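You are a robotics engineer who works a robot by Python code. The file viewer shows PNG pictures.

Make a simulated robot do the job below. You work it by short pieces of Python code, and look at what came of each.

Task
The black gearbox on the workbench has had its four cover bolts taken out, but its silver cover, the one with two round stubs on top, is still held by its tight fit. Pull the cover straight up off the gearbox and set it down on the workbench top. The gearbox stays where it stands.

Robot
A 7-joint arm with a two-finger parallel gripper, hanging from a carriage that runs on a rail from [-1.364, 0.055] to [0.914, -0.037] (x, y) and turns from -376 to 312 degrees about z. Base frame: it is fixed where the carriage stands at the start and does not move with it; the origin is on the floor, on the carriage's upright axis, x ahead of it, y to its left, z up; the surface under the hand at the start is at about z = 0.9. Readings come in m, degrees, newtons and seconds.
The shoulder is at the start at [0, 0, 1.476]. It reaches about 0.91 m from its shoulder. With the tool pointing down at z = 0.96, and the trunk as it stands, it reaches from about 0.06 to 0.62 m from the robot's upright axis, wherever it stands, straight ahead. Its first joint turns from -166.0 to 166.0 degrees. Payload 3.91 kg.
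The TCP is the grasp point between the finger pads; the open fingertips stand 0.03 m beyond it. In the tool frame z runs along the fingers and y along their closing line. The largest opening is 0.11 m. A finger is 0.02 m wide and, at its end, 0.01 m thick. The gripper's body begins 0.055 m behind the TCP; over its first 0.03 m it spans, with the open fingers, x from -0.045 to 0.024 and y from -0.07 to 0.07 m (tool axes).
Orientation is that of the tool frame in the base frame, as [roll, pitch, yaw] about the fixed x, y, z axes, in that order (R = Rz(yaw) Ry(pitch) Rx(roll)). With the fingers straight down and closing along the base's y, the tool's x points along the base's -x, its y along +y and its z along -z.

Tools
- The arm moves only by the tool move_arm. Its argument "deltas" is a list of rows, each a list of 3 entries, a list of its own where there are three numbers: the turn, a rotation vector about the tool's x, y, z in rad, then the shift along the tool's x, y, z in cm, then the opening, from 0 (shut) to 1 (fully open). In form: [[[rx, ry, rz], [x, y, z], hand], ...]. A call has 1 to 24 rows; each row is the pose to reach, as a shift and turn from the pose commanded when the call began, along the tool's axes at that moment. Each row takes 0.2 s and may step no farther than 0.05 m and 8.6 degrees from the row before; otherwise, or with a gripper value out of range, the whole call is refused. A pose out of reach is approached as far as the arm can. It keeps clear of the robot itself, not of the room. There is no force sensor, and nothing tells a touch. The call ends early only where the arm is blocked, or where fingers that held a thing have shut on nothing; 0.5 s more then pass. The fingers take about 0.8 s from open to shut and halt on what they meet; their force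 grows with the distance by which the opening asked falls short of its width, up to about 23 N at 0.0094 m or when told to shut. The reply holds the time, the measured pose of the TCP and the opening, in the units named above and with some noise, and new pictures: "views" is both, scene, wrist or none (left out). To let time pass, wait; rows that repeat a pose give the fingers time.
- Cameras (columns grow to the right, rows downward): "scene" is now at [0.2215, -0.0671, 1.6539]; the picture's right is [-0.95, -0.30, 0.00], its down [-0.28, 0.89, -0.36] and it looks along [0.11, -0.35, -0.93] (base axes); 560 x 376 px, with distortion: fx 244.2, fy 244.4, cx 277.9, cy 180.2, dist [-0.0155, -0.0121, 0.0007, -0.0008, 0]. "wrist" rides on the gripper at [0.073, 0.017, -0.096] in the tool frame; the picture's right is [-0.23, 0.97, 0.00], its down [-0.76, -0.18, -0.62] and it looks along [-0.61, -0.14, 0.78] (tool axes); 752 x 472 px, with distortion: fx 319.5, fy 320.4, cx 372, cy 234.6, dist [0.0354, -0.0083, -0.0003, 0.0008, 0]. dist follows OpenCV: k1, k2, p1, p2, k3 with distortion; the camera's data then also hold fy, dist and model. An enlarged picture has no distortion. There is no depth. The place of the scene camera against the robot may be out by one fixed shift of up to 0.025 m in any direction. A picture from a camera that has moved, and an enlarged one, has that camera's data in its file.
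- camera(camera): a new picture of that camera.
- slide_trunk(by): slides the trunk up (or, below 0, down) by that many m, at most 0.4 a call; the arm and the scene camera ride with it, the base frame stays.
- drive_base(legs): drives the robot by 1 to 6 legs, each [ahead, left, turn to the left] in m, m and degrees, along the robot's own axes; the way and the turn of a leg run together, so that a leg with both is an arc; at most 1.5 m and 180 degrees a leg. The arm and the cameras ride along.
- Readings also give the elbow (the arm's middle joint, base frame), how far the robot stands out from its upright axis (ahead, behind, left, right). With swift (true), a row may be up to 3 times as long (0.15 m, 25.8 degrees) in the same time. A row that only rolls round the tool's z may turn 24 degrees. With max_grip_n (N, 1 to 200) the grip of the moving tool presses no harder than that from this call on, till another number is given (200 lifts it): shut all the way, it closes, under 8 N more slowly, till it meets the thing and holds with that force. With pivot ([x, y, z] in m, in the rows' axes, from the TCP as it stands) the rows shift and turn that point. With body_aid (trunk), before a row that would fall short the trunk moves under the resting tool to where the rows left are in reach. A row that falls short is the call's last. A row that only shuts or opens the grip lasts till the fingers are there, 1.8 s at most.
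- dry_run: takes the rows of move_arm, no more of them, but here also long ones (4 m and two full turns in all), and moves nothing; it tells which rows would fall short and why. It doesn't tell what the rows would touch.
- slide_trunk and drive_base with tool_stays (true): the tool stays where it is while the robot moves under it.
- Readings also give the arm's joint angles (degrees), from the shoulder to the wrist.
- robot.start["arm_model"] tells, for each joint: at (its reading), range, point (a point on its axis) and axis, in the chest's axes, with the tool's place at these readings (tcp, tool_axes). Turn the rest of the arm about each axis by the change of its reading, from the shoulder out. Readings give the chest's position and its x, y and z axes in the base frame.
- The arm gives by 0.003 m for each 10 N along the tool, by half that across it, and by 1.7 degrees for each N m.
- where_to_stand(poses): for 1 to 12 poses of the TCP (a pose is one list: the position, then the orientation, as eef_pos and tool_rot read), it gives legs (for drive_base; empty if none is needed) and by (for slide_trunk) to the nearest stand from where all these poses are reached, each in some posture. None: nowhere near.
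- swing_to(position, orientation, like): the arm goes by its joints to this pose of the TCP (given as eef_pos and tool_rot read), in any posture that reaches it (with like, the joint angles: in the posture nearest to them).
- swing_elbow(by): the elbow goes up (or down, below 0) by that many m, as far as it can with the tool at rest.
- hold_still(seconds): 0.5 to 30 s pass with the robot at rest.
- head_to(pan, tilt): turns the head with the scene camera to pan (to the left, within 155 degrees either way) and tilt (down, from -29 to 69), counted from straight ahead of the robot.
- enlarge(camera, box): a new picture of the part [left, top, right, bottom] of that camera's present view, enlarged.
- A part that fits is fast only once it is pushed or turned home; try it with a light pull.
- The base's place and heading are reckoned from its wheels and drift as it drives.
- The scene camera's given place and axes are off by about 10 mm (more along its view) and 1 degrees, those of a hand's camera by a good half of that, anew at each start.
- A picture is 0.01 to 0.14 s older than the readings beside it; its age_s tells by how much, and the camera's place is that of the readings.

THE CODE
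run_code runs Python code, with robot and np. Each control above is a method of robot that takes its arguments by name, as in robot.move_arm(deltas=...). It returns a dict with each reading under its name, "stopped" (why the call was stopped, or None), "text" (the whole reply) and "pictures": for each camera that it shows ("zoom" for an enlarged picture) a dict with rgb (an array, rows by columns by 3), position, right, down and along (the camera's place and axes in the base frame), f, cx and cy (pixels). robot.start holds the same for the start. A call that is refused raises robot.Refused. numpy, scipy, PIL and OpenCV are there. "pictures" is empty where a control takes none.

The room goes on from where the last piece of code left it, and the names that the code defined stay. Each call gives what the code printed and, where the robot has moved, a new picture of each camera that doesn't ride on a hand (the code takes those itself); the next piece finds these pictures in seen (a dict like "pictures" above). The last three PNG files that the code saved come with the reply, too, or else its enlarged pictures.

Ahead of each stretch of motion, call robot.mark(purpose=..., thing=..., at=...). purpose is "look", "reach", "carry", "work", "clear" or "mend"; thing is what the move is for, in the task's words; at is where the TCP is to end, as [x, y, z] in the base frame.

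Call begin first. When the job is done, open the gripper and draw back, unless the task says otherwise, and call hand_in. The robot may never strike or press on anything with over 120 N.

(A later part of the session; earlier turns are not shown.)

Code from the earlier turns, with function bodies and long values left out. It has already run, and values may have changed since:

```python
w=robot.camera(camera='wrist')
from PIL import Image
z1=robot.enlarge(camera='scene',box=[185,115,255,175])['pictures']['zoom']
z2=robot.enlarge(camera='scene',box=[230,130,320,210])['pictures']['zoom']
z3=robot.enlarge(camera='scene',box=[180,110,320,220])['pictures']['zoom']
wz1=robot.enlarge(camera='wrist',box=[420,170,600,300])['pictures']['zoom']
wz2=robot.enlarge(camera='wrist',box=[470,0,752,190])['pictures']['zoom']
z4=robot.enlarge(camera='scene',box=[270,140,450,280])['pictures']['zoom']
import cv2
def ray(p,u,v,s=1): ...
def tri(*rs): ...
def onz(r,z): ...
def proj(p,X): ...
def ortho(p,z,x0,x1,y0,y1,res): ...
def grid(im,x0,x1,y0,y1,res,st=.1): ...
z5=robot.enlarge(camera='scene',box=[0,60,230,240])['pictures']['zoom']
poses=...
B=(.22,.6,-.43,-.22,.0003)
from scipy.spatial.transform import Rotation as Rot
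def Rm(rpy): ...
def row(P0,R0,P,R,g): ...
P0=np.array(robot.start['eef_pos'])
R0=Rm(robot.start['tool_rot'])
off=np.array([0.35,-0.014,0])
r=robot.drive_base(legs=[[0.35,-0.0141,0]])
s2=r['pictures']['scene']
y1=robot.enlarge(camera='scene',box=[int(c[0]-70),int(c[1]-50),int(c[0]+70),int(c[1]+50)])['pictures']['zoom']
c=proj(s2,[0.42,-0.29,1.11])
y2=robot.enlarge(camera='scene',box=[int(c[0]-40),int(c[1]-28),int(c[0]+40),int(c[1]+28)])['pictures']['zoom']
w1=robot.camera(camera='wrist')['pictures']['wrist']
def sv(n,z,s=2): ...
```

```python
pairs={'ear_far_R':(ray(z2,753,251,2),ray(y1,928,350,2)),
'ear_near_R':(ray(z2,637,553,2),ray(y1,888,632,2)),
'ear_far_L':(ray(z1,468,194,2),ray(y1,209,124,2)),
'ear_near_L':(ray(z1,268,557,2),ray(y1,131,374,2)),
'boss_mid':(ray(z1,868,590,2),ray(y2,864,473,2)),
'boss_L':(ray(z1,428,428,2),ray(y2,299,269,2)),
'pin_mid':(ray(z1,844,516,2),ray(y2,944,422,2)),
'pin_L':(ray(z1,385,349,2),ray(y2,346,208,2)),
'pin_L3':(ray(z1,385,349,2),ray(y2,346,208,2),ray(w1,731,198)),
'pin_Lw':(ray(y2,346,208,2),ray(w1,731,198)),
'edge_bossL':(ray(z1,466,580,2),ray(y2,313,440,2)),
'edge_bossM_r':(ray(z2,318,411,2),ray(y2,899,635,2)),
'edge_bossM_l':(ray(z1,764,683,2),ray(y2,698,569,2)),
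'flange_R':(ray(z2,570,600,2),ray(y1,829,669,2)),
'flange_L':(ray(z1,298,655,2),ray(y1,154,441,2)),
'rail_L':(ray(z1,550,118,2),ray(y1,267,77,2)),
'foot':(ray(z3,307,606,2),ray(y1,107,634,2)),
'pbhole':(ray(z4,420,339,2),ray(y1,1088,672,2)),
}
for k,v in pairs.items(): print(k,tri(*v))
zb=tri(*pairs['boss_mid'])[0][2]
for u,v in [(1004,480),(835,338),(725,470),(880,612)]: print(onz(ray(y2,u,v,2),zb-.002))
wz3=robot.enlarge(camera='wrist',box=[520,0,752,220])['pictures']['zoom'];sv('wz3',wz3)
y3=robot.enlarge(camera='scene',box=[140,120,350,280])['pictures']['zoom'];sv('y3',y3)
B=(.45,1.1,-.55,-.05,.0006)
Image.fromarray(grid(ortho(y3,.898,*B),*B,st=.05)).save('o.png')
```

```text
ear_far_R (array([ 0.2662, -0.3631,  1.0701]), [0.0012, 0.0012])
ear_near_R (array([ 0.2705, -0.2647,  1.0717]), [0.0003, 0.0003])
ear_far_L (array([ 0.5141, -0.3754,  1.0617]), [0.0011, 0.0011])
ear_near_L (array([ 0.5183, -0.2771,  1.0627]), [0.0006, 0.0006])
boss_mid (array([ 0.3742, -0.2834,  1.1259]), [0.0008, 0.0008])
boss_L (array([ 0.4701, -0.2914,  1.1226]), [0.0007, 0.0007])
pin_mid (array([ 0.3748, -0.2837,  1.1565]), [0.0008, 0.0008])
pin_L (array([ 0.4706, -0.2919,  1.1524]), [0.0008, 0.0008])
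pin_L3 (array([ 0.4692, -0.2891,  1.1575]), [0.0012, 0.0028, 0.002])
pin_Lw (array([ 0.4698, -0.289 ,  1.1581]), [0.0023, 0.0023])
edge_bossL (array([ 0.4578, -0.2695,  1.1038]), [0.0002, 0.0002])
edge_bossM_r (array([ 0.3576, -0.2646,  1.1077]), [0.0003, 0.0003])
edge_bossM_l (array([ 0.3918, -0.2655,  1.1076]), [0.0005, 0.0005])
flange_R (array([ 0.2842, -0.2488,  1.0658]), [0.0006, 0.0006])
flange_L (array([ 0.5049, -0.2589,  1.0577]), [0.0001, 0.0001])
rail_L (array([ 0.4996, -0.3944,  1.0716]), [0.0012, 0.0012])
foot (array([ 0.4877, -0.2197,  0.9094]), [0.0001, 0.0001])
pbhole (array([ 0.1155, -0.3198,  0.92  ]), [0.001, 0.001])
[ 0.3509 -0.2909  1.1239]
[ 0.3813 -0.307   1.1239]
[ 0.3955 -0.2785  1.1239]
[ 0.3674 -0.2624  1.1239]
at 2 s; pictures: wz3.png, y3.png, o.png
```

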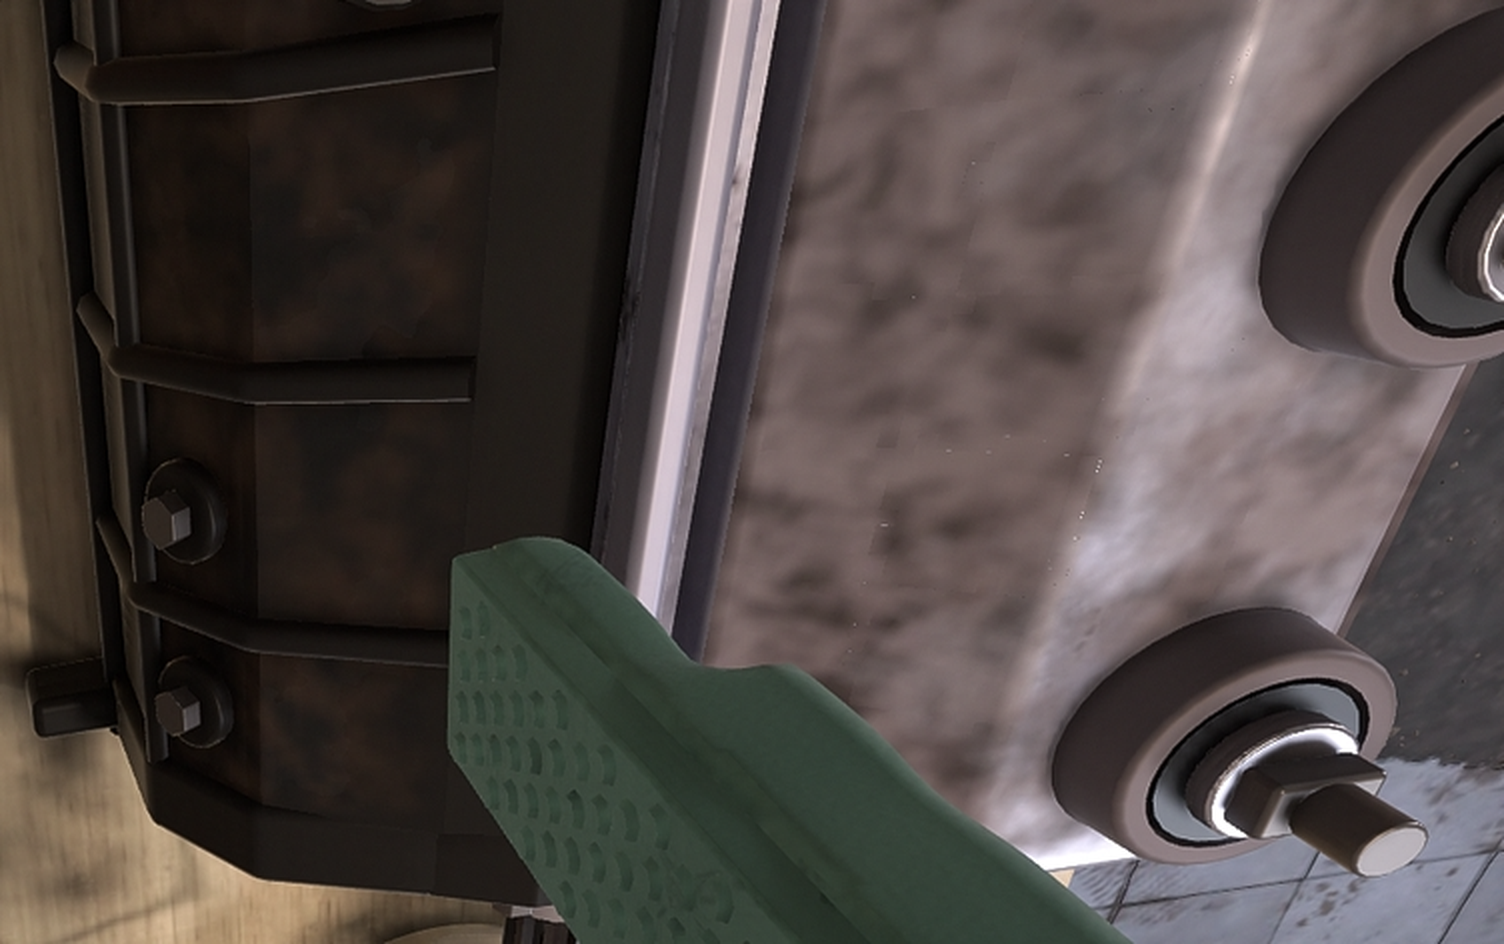

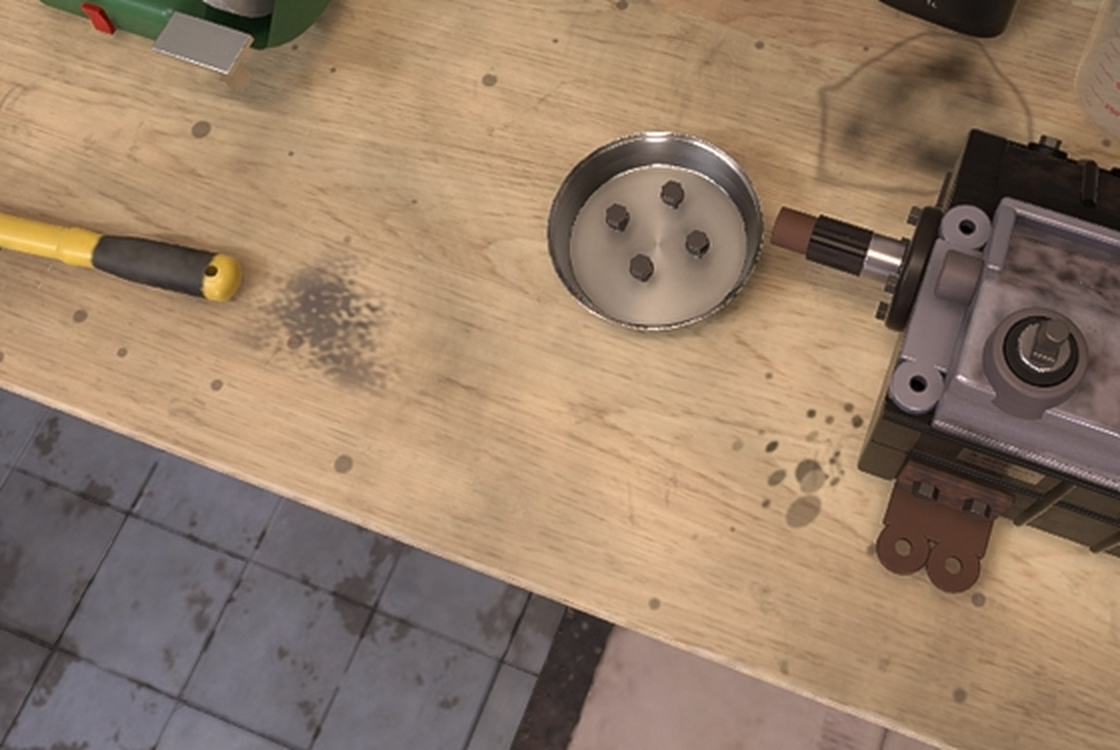

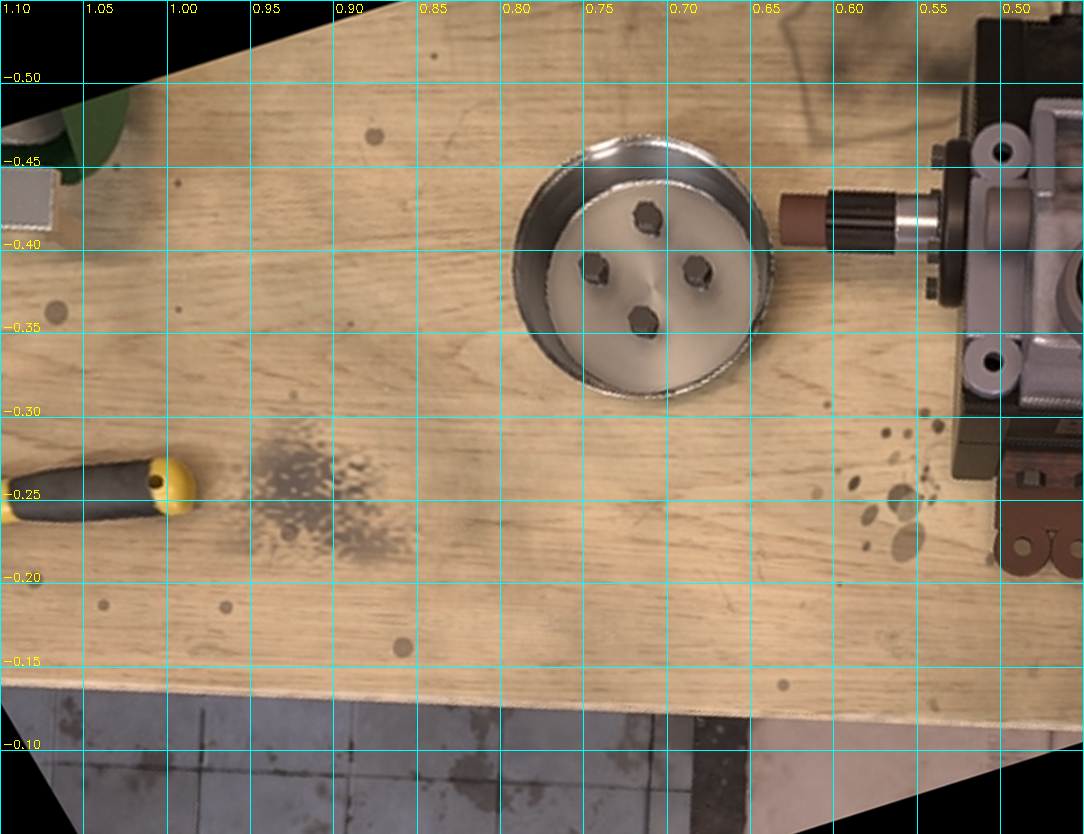

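```python
def ease(t): return t*t*(3-2*t)
last=r
Pc=np.array([0.3485,-0.5398,1.2758]);Rc=Rm([180,0,180]);gc=1.0
def bez(pts,t):
    pts=[np.array(p,float) for p in pts]
    while len(pts)>1: pts=[a+(b-a)*t for a,b in zip(pts[:-1],pts[1:])]
    return pts[0]
def plan(ctrl,R,g,n):
    rv=(Rc.inv()*R).as_rotvec()
    return [row(Pc,Rc,bez([Pc]+ctrl,ease(i/n)),Rc*Rot.from_rotvec(rv*ease(i/n)),gc+(g-gc)*ease(i/n)) for i in range(1,n+1)]
def go(ctrl,R=None,g=None,n=8,**k):
    global Pc,Rc,gc,last
    R=Rc if R is None else R; g=gc if g is None else g
    last=robot.move_arm(deltas=plan(ctrl,R,g,n),**k)
    Pc=np.array(ctrl[-1],float);Rc=R;gc=g
    print(last['stopped'],last['text'])
    return last
Rg=Rm([180,0,-150])
H=[0.374,-0.284,1.21]
print(robot.dry_run(deltas=plan([[0.374,-0.30,1.27],H],Rg,.7,10))['text'])
robot.mark(purpose='reach',thing='silver cover',at=H)
r=go([[0.374,-0.30,1.27],H],Rg,.7,10,views='wrist')
w2=robot.camera(camera='wrist')['pictures']['wrist'];sv('w2',w2)
print({a:b for a,b in w2.items() if a!='rgb'})
```

```text
every row is in reach
None time: 4.6
eef_pos: [0.3735, -0.2841, 1.2113]
tool_rot: [179.9, -0.2, -150.4]
opening: 0.0772
joint angles: [157.1, 78.6, -99.4, 145.9, 75.8, -94.5, -40.6]
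elbow: [0.0426, -0.182, 1.4003]
joints allow a turn about the tool's z of: [220.0, -130.0]
trunk travel left (down, up): [-0.398, 0.182]
robot x, y, heading: [0.3499, -0.0175, -0.0]
stands out: [0.31, 0.376, 0.094, 0.33]
chest position: [0.3491, -0.0141, 1.4752]
chest axes: [[1.0, -0.0016, 0.0], [0.0016, 1.0, 0.0001], [0.0, -0.0001, 1.0]]
head pan, tilt: [-72.3, 68.8]
{'position': array([ 0.3025, -0.3059,  1.3059]), 'right': array([-0.2851,  0.9585, -0.    ]), 'down': array([0.7525, 0.2238, 0.6194]), 'along': array([ 0.5937,  0.1766, -0.7851]), 'f': 319.5, 'cx': 372.0, 'cy': 234.6, 'fy': 320.4, 'dist': array([ 0.0354, -0.0083, -0.0003,  0.0008,  0.    ]), 'model': 'radial', 'age_s': 0.043}
at 5 s; pictures: scene, w2.png
```

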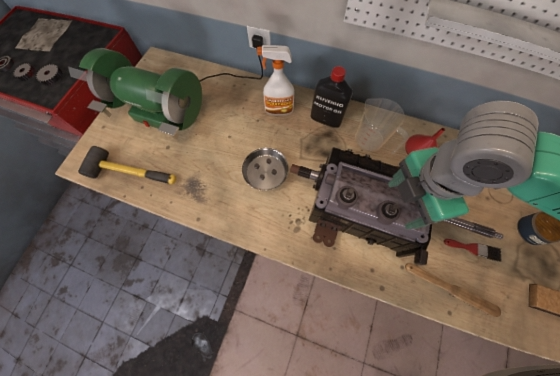

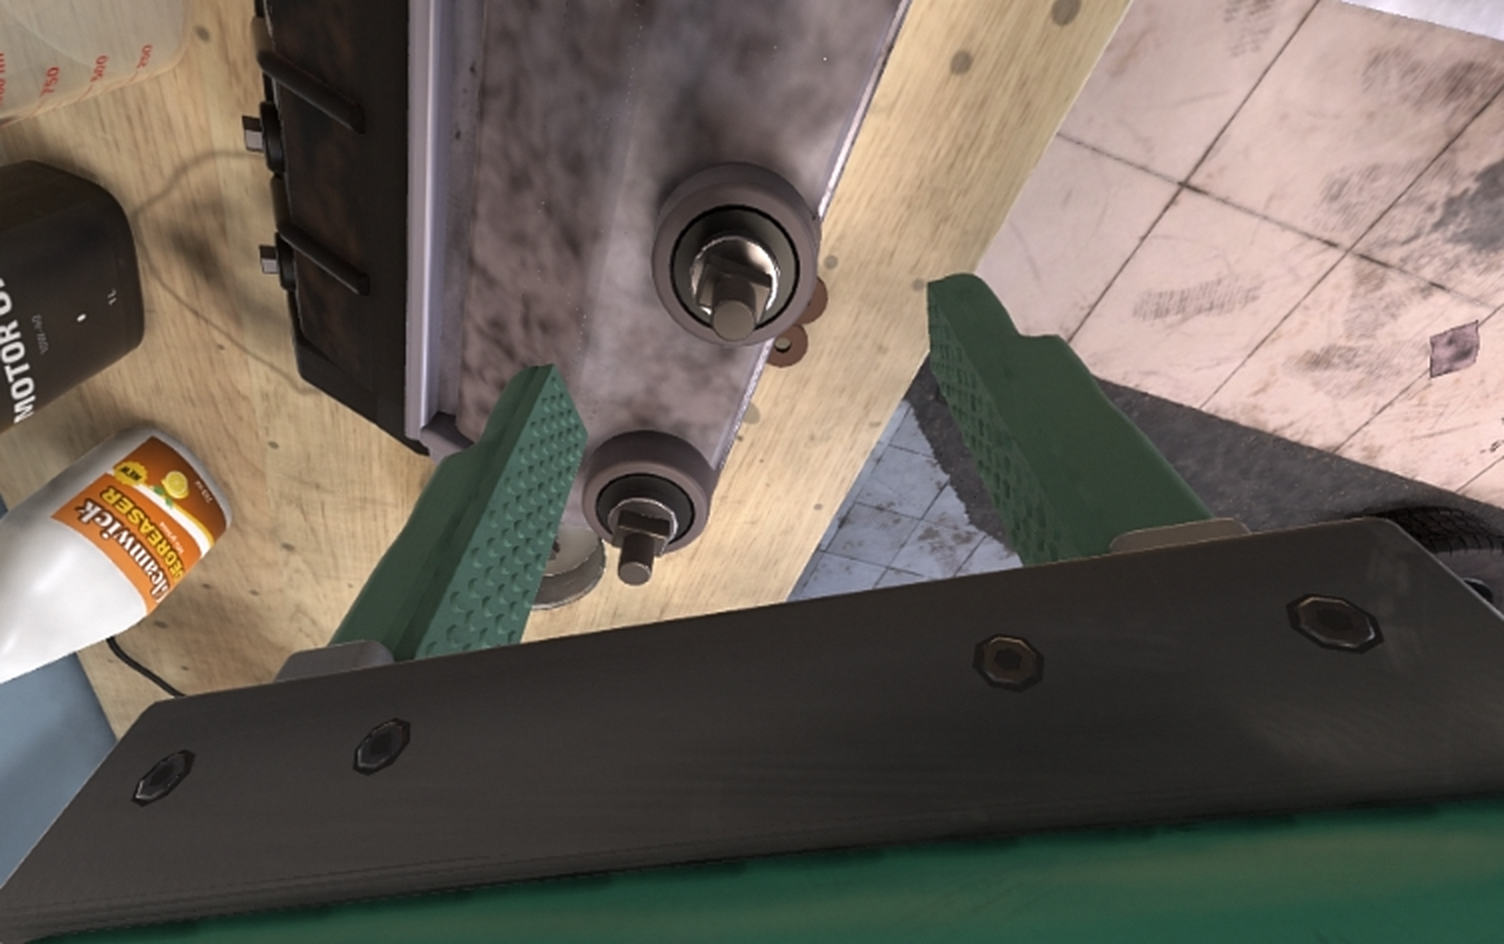

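```python
wz4=robot.enlarge(camera='wrist',box=[240,70,520,300])['pictures']['zoom'];sv('wz4',wz4)
y4=robot.enlarge(camera='scene',box=[365,165,445,235])['pictures']['zoom'];sv('y4',y4)
print('pinM',tri(ray(w2,734,321,2),ray(y2,944,422,2)))
print('bossM',tri(ray(w2,735,266,2),ray(y2,864,473,2)))
print('pinL ww',tri(ray(w2,634,572,2),ray(wz3,1392,850,2)))
print('pinL ws',tri(ray(w2,634,572,2),ray(y2,346,208,2)))
print('bossL ww',tri(ray(w2,645,511,2),ray(wz3,1258,761,2)))
P=np.array(last['eef_pos']);R=Rm(last['tool_rot'])
for sy in (-1,1):
    for sx in (-1,1):
        X=P+R.apply([sx*.01,sy*.0386,.03]);print(sy,sx,proj(wz4,X)*2,proj(y4,X)*2)
```

```text
pinM (array([ 0.3728, -0.2873,  1.1512]), [0.0006, 0.0006])
bossM (array([ 0.3712, -0.2879,  1.1176]), [0.0005, 0.0005])
pinL ww (array([ 0.4606, -0.2961,  1.1647]), [0.0008, 0.0008])
pinL ws (array([ 0.4711, -0.2941,  1.1532]), [0.0016, 0.0016])
bossL ww (array([ 0.46  , -0.2963,  1.1353]), [0.0002, 0.0002])
-1 -1 [424.5805 634.5201] [397.7431 235.3428]
-1 1 [357.8648 490.2596] [495.0868 215.0946]
1 -1 [1091.5152  507.083 ] [554.744  623.9303]
1 1 [1080.446   339.2603] [657.2444 601.3347]
at 5 s; pictures: wz4.png, y4.png
```

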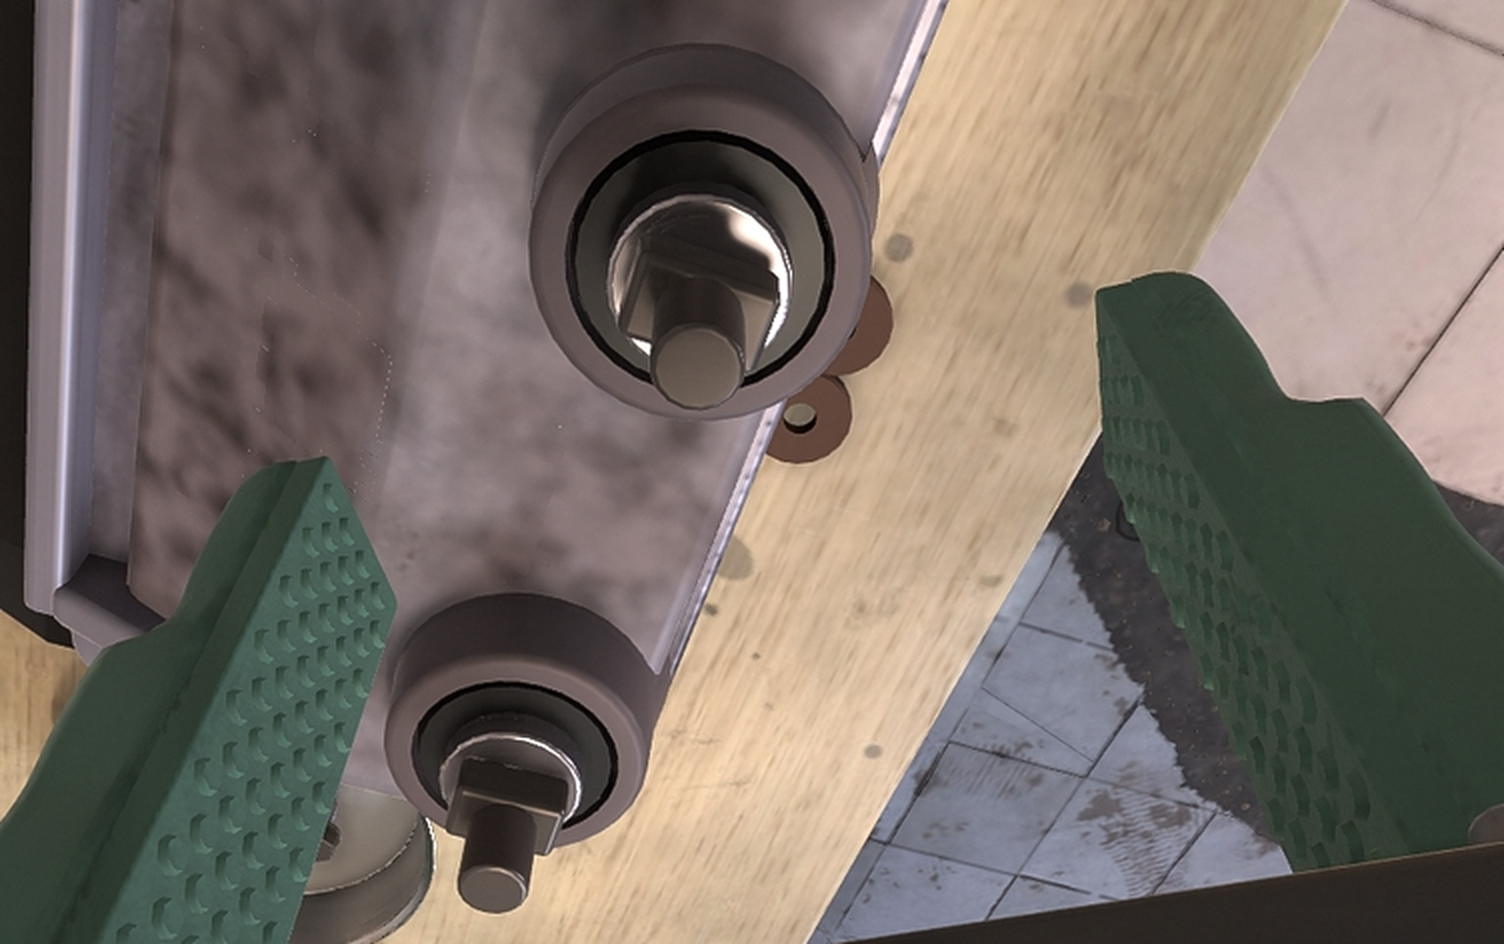

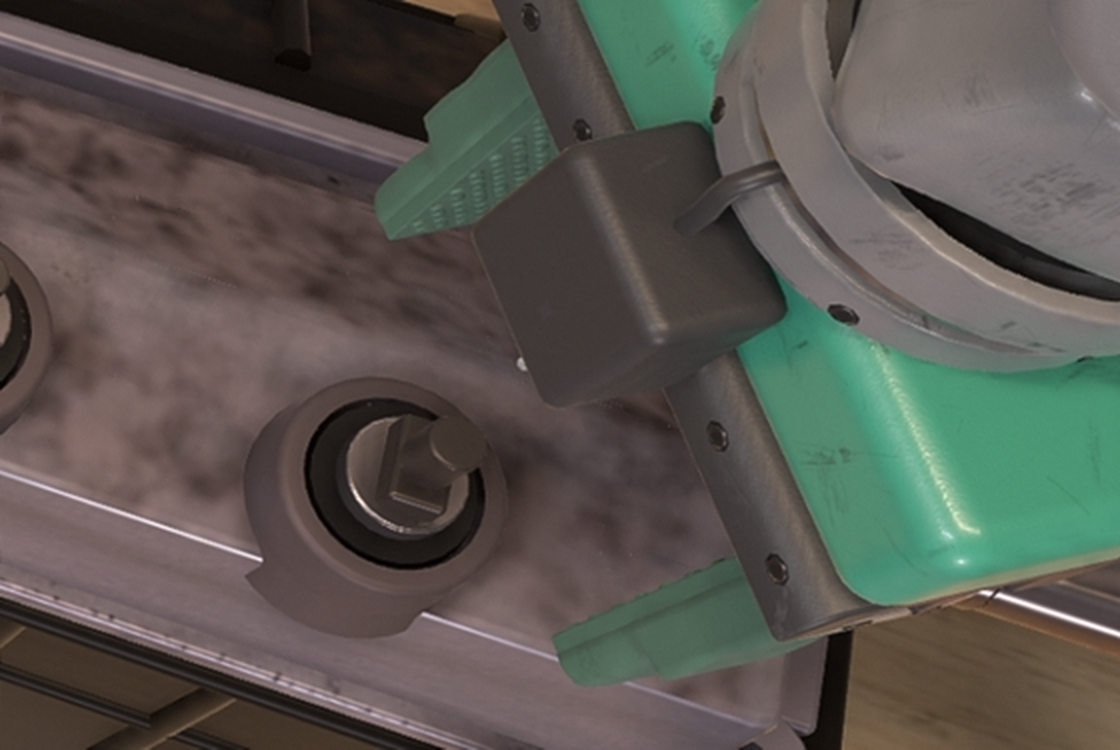

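```python
from scipy.optimize import least_squares
w0=w['pictures']['wrist']
# observations: name -> list of (view id, picture, u, v, scale)
obs={
'ear_far_R':[('s0',z2,753,251,2),('s1',y1,928,350,2),('w0',wz1,959,713,2)],
'ear_near_R':[('s0',z2,637,553,2),('s1',y1,888,632,2)],
'ear_far_L':[('s0',z1,468,194,2),('s1',y1,209,124,2)],
'ear_near_L':[('s0',z1,268,557,2),('s1',y1,131,374,2)],
'boss_M':[('s0',z1,868,590,2),('s1',y2,864,473,2),('w2',wz4,700,264,2)],
'boss_L':[('s0',z1,428,428,2),('s1',y2,299,269,2),('w2',wz4,515,760,2),('w1',wz3,1257,764,2)],
'pin_M':[('s0',z1,844,516,2),('s1',y2,944,422,2),('w2',wz4,697,367,2)],
'pin_L':[('s0',z1,385,349,2),('s1',y2,346,208,2),('w2',wz4,493,889,2),('w1',wz3,1392,850,2)],
'edge_L':[('s0',z1,466,580,2),('s1',y2,313,440,2),('w2',wz4,660,674,2)],
'edge_M':[('s0',z2,318,411,2),('s1',y2,899,635,2),('w2',wz4,868,154,2)],
'flange_R':[('s0',z2,570,600,2),('s1',y1,829,669,2)],
'flange_L':[('s0',z1,298,655,2),('s1',y1,154,441,2)],
'foot':[('s0',z3,307,606,2),('s1',y1,107,634,2),('w2',wz4,799,418,2)],
'pbhole':[('s0',z4,420,339,2),('s1',y1,1088,672,2),('w0',wz2,417,522,2)],
'brushhole':[('s0',z4,189,449,2),('w0',wz2,830,846,2)],
't1':[('s0',z4,381,679,2),('w0',wz2,1204,234,2)],
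't2':[('s0',z4,58,557,2),('w0',wz2,964,886,2),('w2',w2,1065,10,2)],
't3':[('s0',z4,668,136,2),('w0',w0,383,40,1)],
't4':[('s0',z4,24,472,2),('w2',w2,961,63,2)],
't5':[('s0',z5,558,519,2),('s1',y3,344,464,2)],
't6':[('s0',z5,786,623,2),('s1',y3,654,604,2),('w2',wz4,872,751,2)],
't7':[('s0',z5,1014,691,2),('s1',y3,960,695,2),('w2',wz4,1078,293,2)],
't8':[('s0',z5,1040,620,2),('s1',y3,978,600,2),('w2',wz4,899,247,2)],
't9':[('s0',z5,719,230,2),('s1',y3,489,80,2)],
't10':[('s0',z5,485,267,2),('s1',y3,201,129,2)],
't11':[('s0',z5,367,408,2),('s1',y3,80,316,2)],
'mallet':[('s0',z5,470,370,2),('s1',y3,213,271,2)],
}
names=list(obs);views=['s0','s1','w0','w1','w2']
P2=np.array([0.3738,-0.2841,1.2108]);R2=Rm([179.95,-0.1,-150.3])
def camfix(x,vid,p):
    c=x[0:6] if vid[0]=='s' else x[6:12]
    i=12+6*views.index(vid);c=c+x[i:i+6]
    M=np.stack([p['right'],p['down'],p['along']],1)
    q=dict(p);q['position']=p['position']+M@c[:3];M2=M@Rot.from_rotvec(c[3:]).as_matrix()
    q['right'],q['down'],q['along']=M2.T;return q
N0=12+30+3
tips=[('w2',wz4,-1,-1,397,603),('w2',wz4,-1,1,328,457),('w2',wz4,1,-1,1106,470),('w2',wz4,1,1,1097,290),('s1',y4,-1,-1,390,239),('s1',y4,1,-1,553,636)]
def res(x):
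    out=[];L=dict(zip(names,x[N0:].reshape(-1,3)))
    for n in names:
        for vid,p,u,v,s in obs[n]:
            out+=list((proj(camfix(x,vid,p),L[n])-((np.array([u,v])+.5)/s-.5))/p['f']/0.002)
    f=x[42:45]
    for vid,p,sy,sx,u,v in tips:
        X=P2+R2.apply([sx*(.01+f[0]),sy*(.0386+f[1]),.03+f[2]])
        out+=list((proj(camfix(x,vid,p),X)-((np.array([u,v])+.5)/2-.5))/p['f']/0.003)
    for sy,sx,u,v in [(-1,1,243,190),(-1,-1,261,223),(1,1,507,132),(1,-1,506,176)]:
        X=np.array([-0.001,-0.5253,1.2755])+R0.apply([sx*(.01+f[0]),sy*(.0549+f[1]),.03+f[2]])
        out+=list((proj(camfix(x,'w0',w0),X)-[u,v])/w0['f']/0.004)
    out+=list(x[0:3]/.01)+list(x[3:6]/.015)+list(x[6:9]/.006)+list(x[9:12]/.01)
    for i in range(5): out+=list(x[12+6*i:15+6*i]/(.002 if i in(0,2) else .001))+list(x[15+6*i:18+6*i]/.003)
    out+=list(f/.001)
    for grp in ([n for n in names if n[0]=='t'],[n for n in names if n[:3]=='ear'],['boss_M','boss_L'],['pin_M','pin_L'],['edge_M','edge_L']):
        zs=np.array([L[n][2] for n in grp]);out+=list((zs-zs.mean())/.0005)
    return np.array(out)
x0=np.r_[np.zeros(N0),np.concatenate([tri(*[ray(*o[1:]) for o in obs[n]])[0] for n in names])]
sol=least_squares(res,x0,loss='soft_l1');X=sol.x
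print(sol.cost,np.abs(sol.fun).max(),X[:12],X[42:45])
L=dict(zip(names,X[N0:].reshape(-1,3)))
for n in names:print(n,L[n])
for u,v in [(530,255),(871,250)]: print(onz(ray(camfix(X,'w2',wz4),u,v,2),L['boss_M'][2]-.002))
```

```text
6.626134007329895 1.2133197435564784 [ 0.0109  0.0038 -0.0015  0.0109 -0.0172  0.0008  0.0007  0.0032  0.0073
  0.0011  0.0007 -0.0022] [-0.0004  0.0006 -0.0001]
ear_far_R [ 0.2678 -0.3675  1.0675]
ear_near_R [ 0.2715 -0.269   1.0676]
ear_far_L [ 0.5159 -0.3765  1.0676]
ear_near_L [ 0.5197 -0.2786  1.0676]
boss_M [ 0.3746 -0.2865  1.1262]
boss_L [ 0.4707 -0.2929  1.1264]
pin_M [ 0.375  -0.2863  1.1571]
pin_L [ 0.4708 -0.2928  1.1571]
edge_L [ 0.4583 -0.2704  1.1086]
edge_M [ 0.3588 -0.2666  1.1087]
flange_R [ 0.2855 -0.2527  1.0627]
flange_L [ 0.5062 -0.2602  1.0632]
foot [ 0.4919 -0.222   0.9162]
pbhole [ 0.1179 -0.3276  0.9095]
brushhole [ 0.2294 -0.2154  0.9395]
t1 [ 0.0933 -0.1343  0.8988]
t2 [ 0.2836 -0.1417  0.8988]
t3 [-0.0039 -0.5109  0.8988]
t4 [ 0.3182 -0.181   0.8988]
t5 [ 0.8635 -0.1638  0.8988]
t6 [ 0.6335 -0.1418  0.8988]
t7 [ 0.4339 -0.148   0.8988]
t8 [ 0.4363 -0.2076  0.8988]
t9 [ 0.8832 -0.4731  0.8988]
t10 [ 1.0774 -0.3671  0.8988]
t11 [ 1.0896 -0.2039  0.8988]
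mallet [ 1.0028 -0.2601  0.9179]
[ 0.3807 -0.309   1.1242]
[ 0.3666 -0.2645  1.1242]
at 5 s; pictures: none, as the robot has not moved
```

```python
G=np.array([0.375,-0.2865,1.1405])
print(robot.dry_run(deltas=[row(Pc,Rc,p,Rg,.7) for p in [G,G+[0,0,.04],G+[0,0,.08],G+[0,0,.12],G+[0,0,.16],[0.76,-0.18,1.22],[0.76,-0.18,0.98]]])['text'])
```

```text
would fall short: row 6 (row 6: joint 4 at its end (1 is at the shoulder); short by 0.374 m and 0.0 degrees; another posture of the arm reaches the last pose; with body_aid the robot looks for a place from which the rows are in reach)
at 5 s; pictures: scene
```

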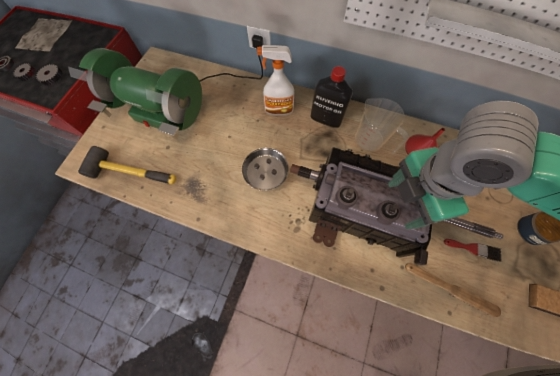

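```python
robot.mark(purpose='reach',thing='silver cover',at=list(map(float,G)))
rows=plan([G],Rg,.62,6)+[row(Pc,Rc,G,Rg,0)]
last=robot.move_arm(deltas=rows,views='wrist');Pc=G.copy();gc=0.0
print(last['stopped'],last['text'])
w3=robot.camera(camera='wrist')['pictures']['wrist'];sv('w3',w3)
y5=robot.enlarge(camera='scene',box=[308,152,448,252])['pictures']['zoom'];sv('y5',y5)
```

```text
None time: 7.1
eef_pos: [0.3744, -0.2858, 1.1409]
tool_rot: [179.6, -0.1, -150.0]
opening: 0.0503
joint angles: [157.6, 74.7, -111.6, 141.2, 63.9, -89.3, -43.3]
elbow: [0.0492, -0.1746, 1.3703]
joints allow a turn about the tool's z of: [220.0, -140.0]
trunk travel left (down, up): [-0.398, 0.182]
robot x, y, heading: [0.3499, -0.0175, -0.0]
stands out: [0.31, 0.37, 0.094, 0.333]
chest position: [0.349, -0.0139, 1.4752]
chest axes: [[1.0, -0.0016, -0.0001], [0.0016, 1.0, 0.0003], [0.0001, -0.0003, 1.0]]
head pan, tilt: [-72.3, 68.8]
at 7 s; pictures: scene, w3.png, y5.png
```

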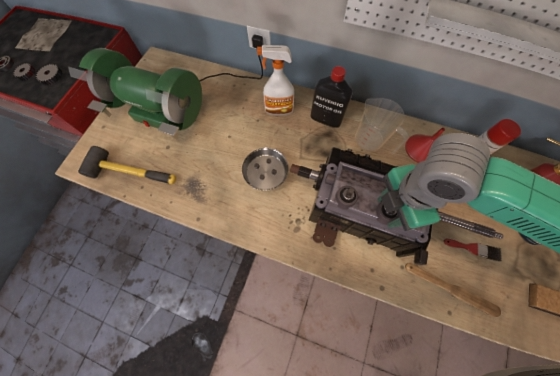

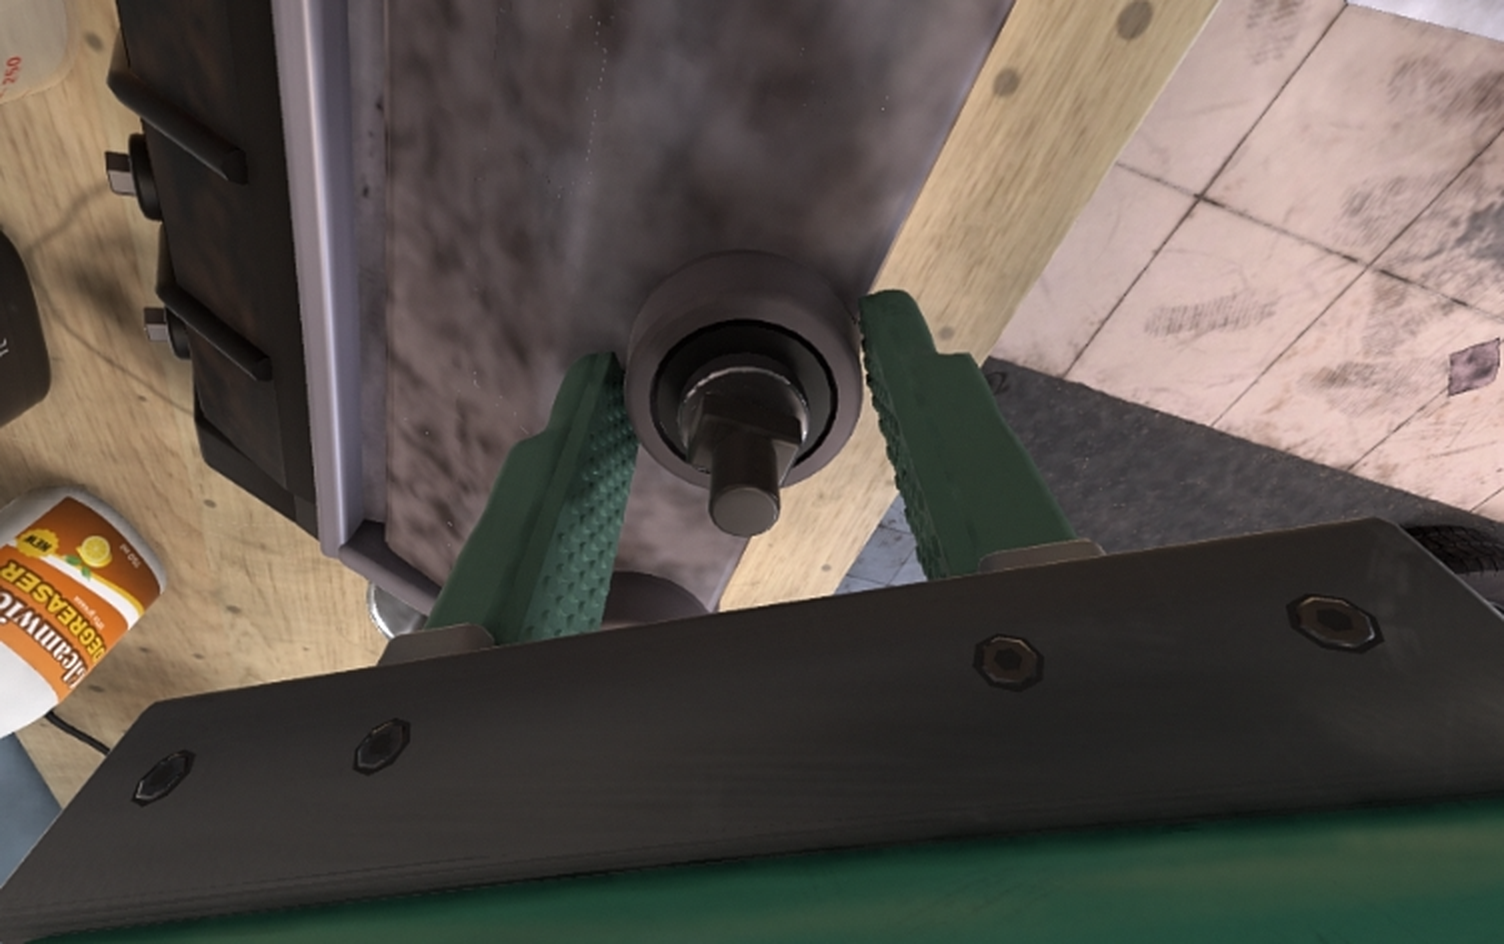

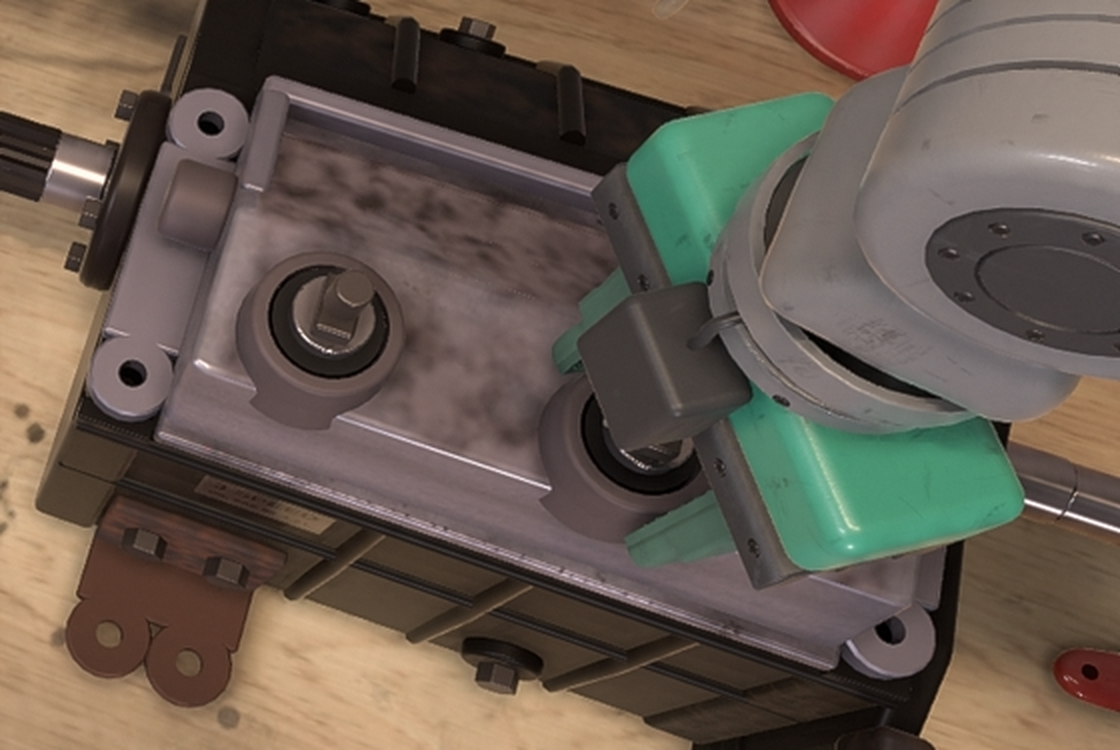

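```python
U=G+[0,0,.025]
robot.mark(purpose='work',thing='silver cover',at=list(map(float,U)))
r=go([U],n=10,views='wrist')
w4=robot.camera(camera='wrist')['pictures']['wrist'];sv('w4',w4)
y6=robot.enlarge(camera='scene',box=[308,152,448,252])['pictures']['zoom'];sv('y6',y6)
```

```text
stopped in row 9: the held thing left the tool; the commanded pose is now the measured one time: 9.3
eef_pos: [0.3739, -0.2863, 1.1631]
tool_rot: [-179.9, 0.0, -150.0]
opening: 0.0243
joint angles: [157.7, 76.1, -108.0, 143.0, 67.4, -90.6, -42.7]
elbow: [0.044, -0.1785, 1.379]
joints allow a turn about the tool's z of: [220.0, -140.0]
trunk travel left (down, up): [-0.398, 0.182]
robot x, y, heading: [0.3499, -0.0175, -0.0]
stands out: [0.31, 0.373, 0.094, 0.332]
chest position: [0.3492, -0.0142, 1.4753]
chest axes: [[1.0, -0.0016, 0.0], [0.0016, 1.0, 0.0], [0.0, 0.0, 1.0]]
head pan, tilt: [-72.3, 68.8]
stopped in row 9: the held thing left the tool; the commanded pose is now the measured one
at 9 s; pictures: scene, w4.png, y6.png
```

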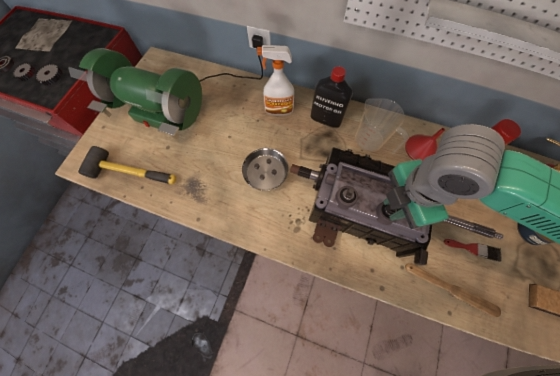

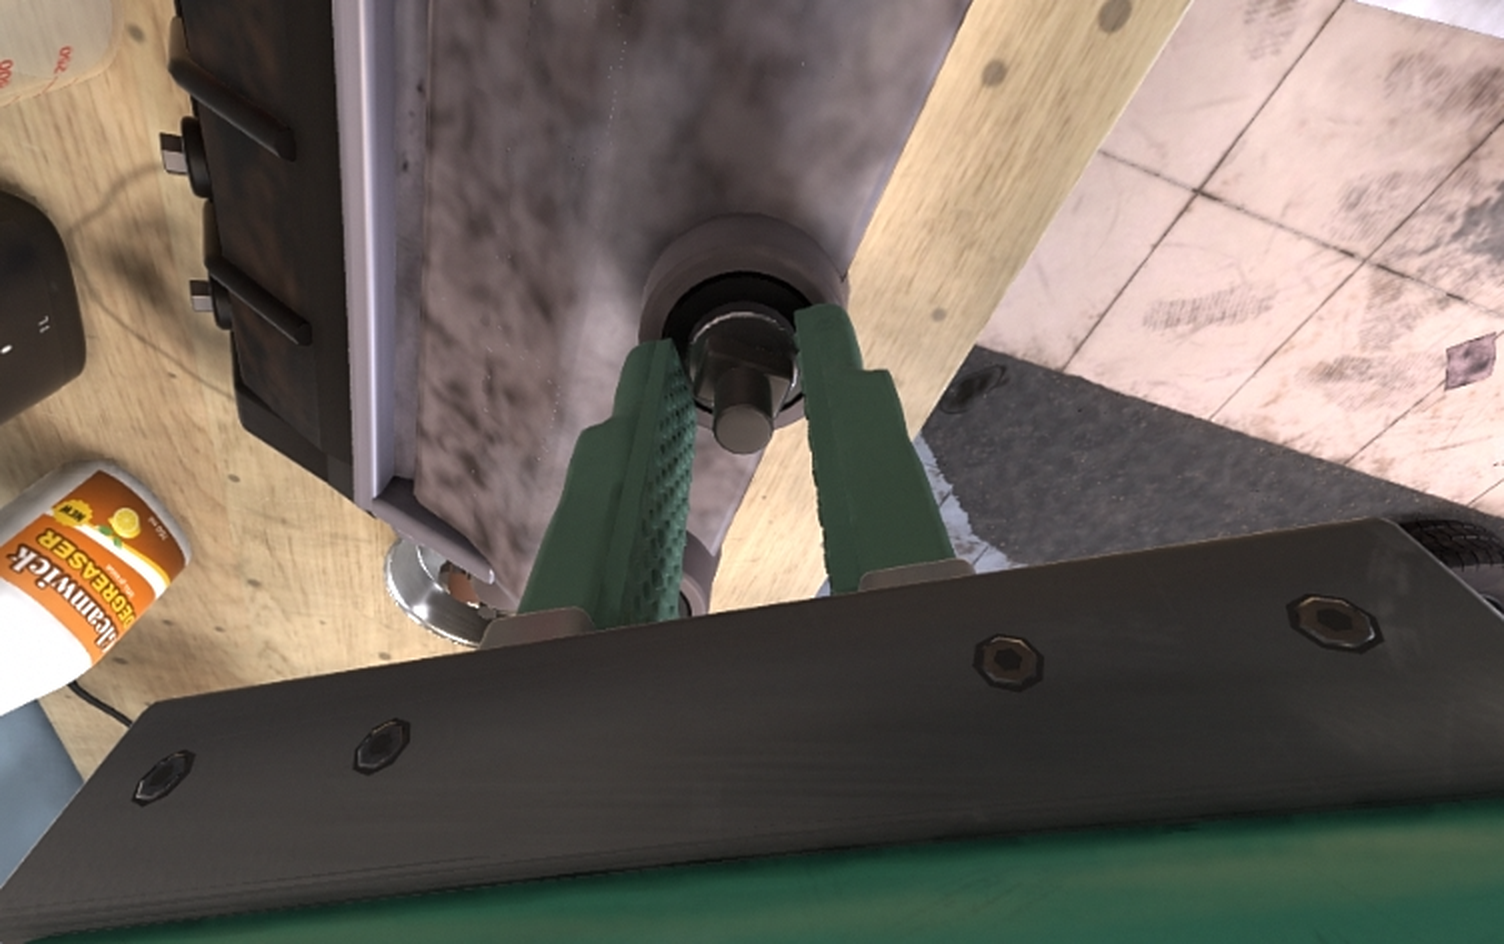

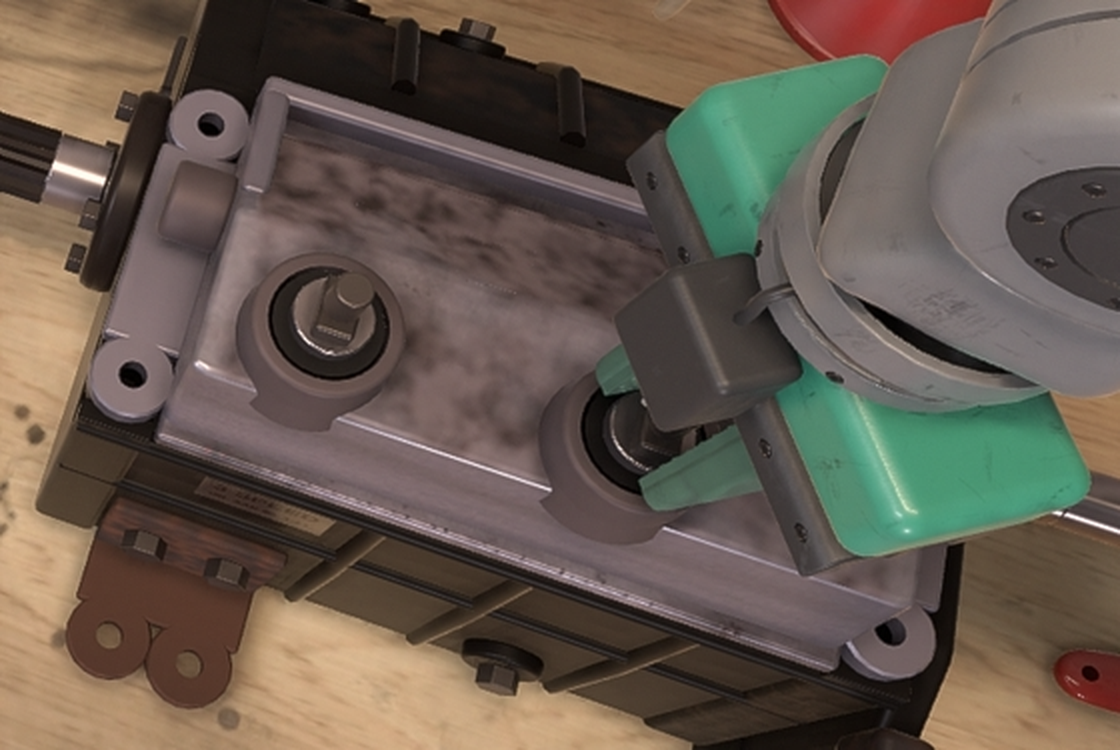

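```python
wz5=robot.enlarge(camera='wrist',box=[300,110,450,250])['pictures']['zoom'];sv('wz5',wz5)
q=camfix(X,'w1',wz3)
im=np.array(Image.fromarray(wz3['rgb']).resize((752*5,472*5),Image.LANCZOS))
c=L['pin_L']
for rr,zz in [(.0255,1.1087),(.023,1.124),(.0125,1.126),(.0125,1.132),(.0125,1.140),(.0056,1.157)]:
    pts=np.array([(proj(q,[c[0]+rr*np.cos(a),c[1]+rr*np.sin(a),zz])+.5)*5-.5 for a in np.linspace(0,2*np.pi,50)])
    for p in pts: cv2.circle(im,tuple(map(int,p)),2,(0,255,0),-1)
Image.fromarray(im[1450:2300,2550:3700]).save('c.png')
```

```text
at 9 s; pictures: wz5.png, c.png
```

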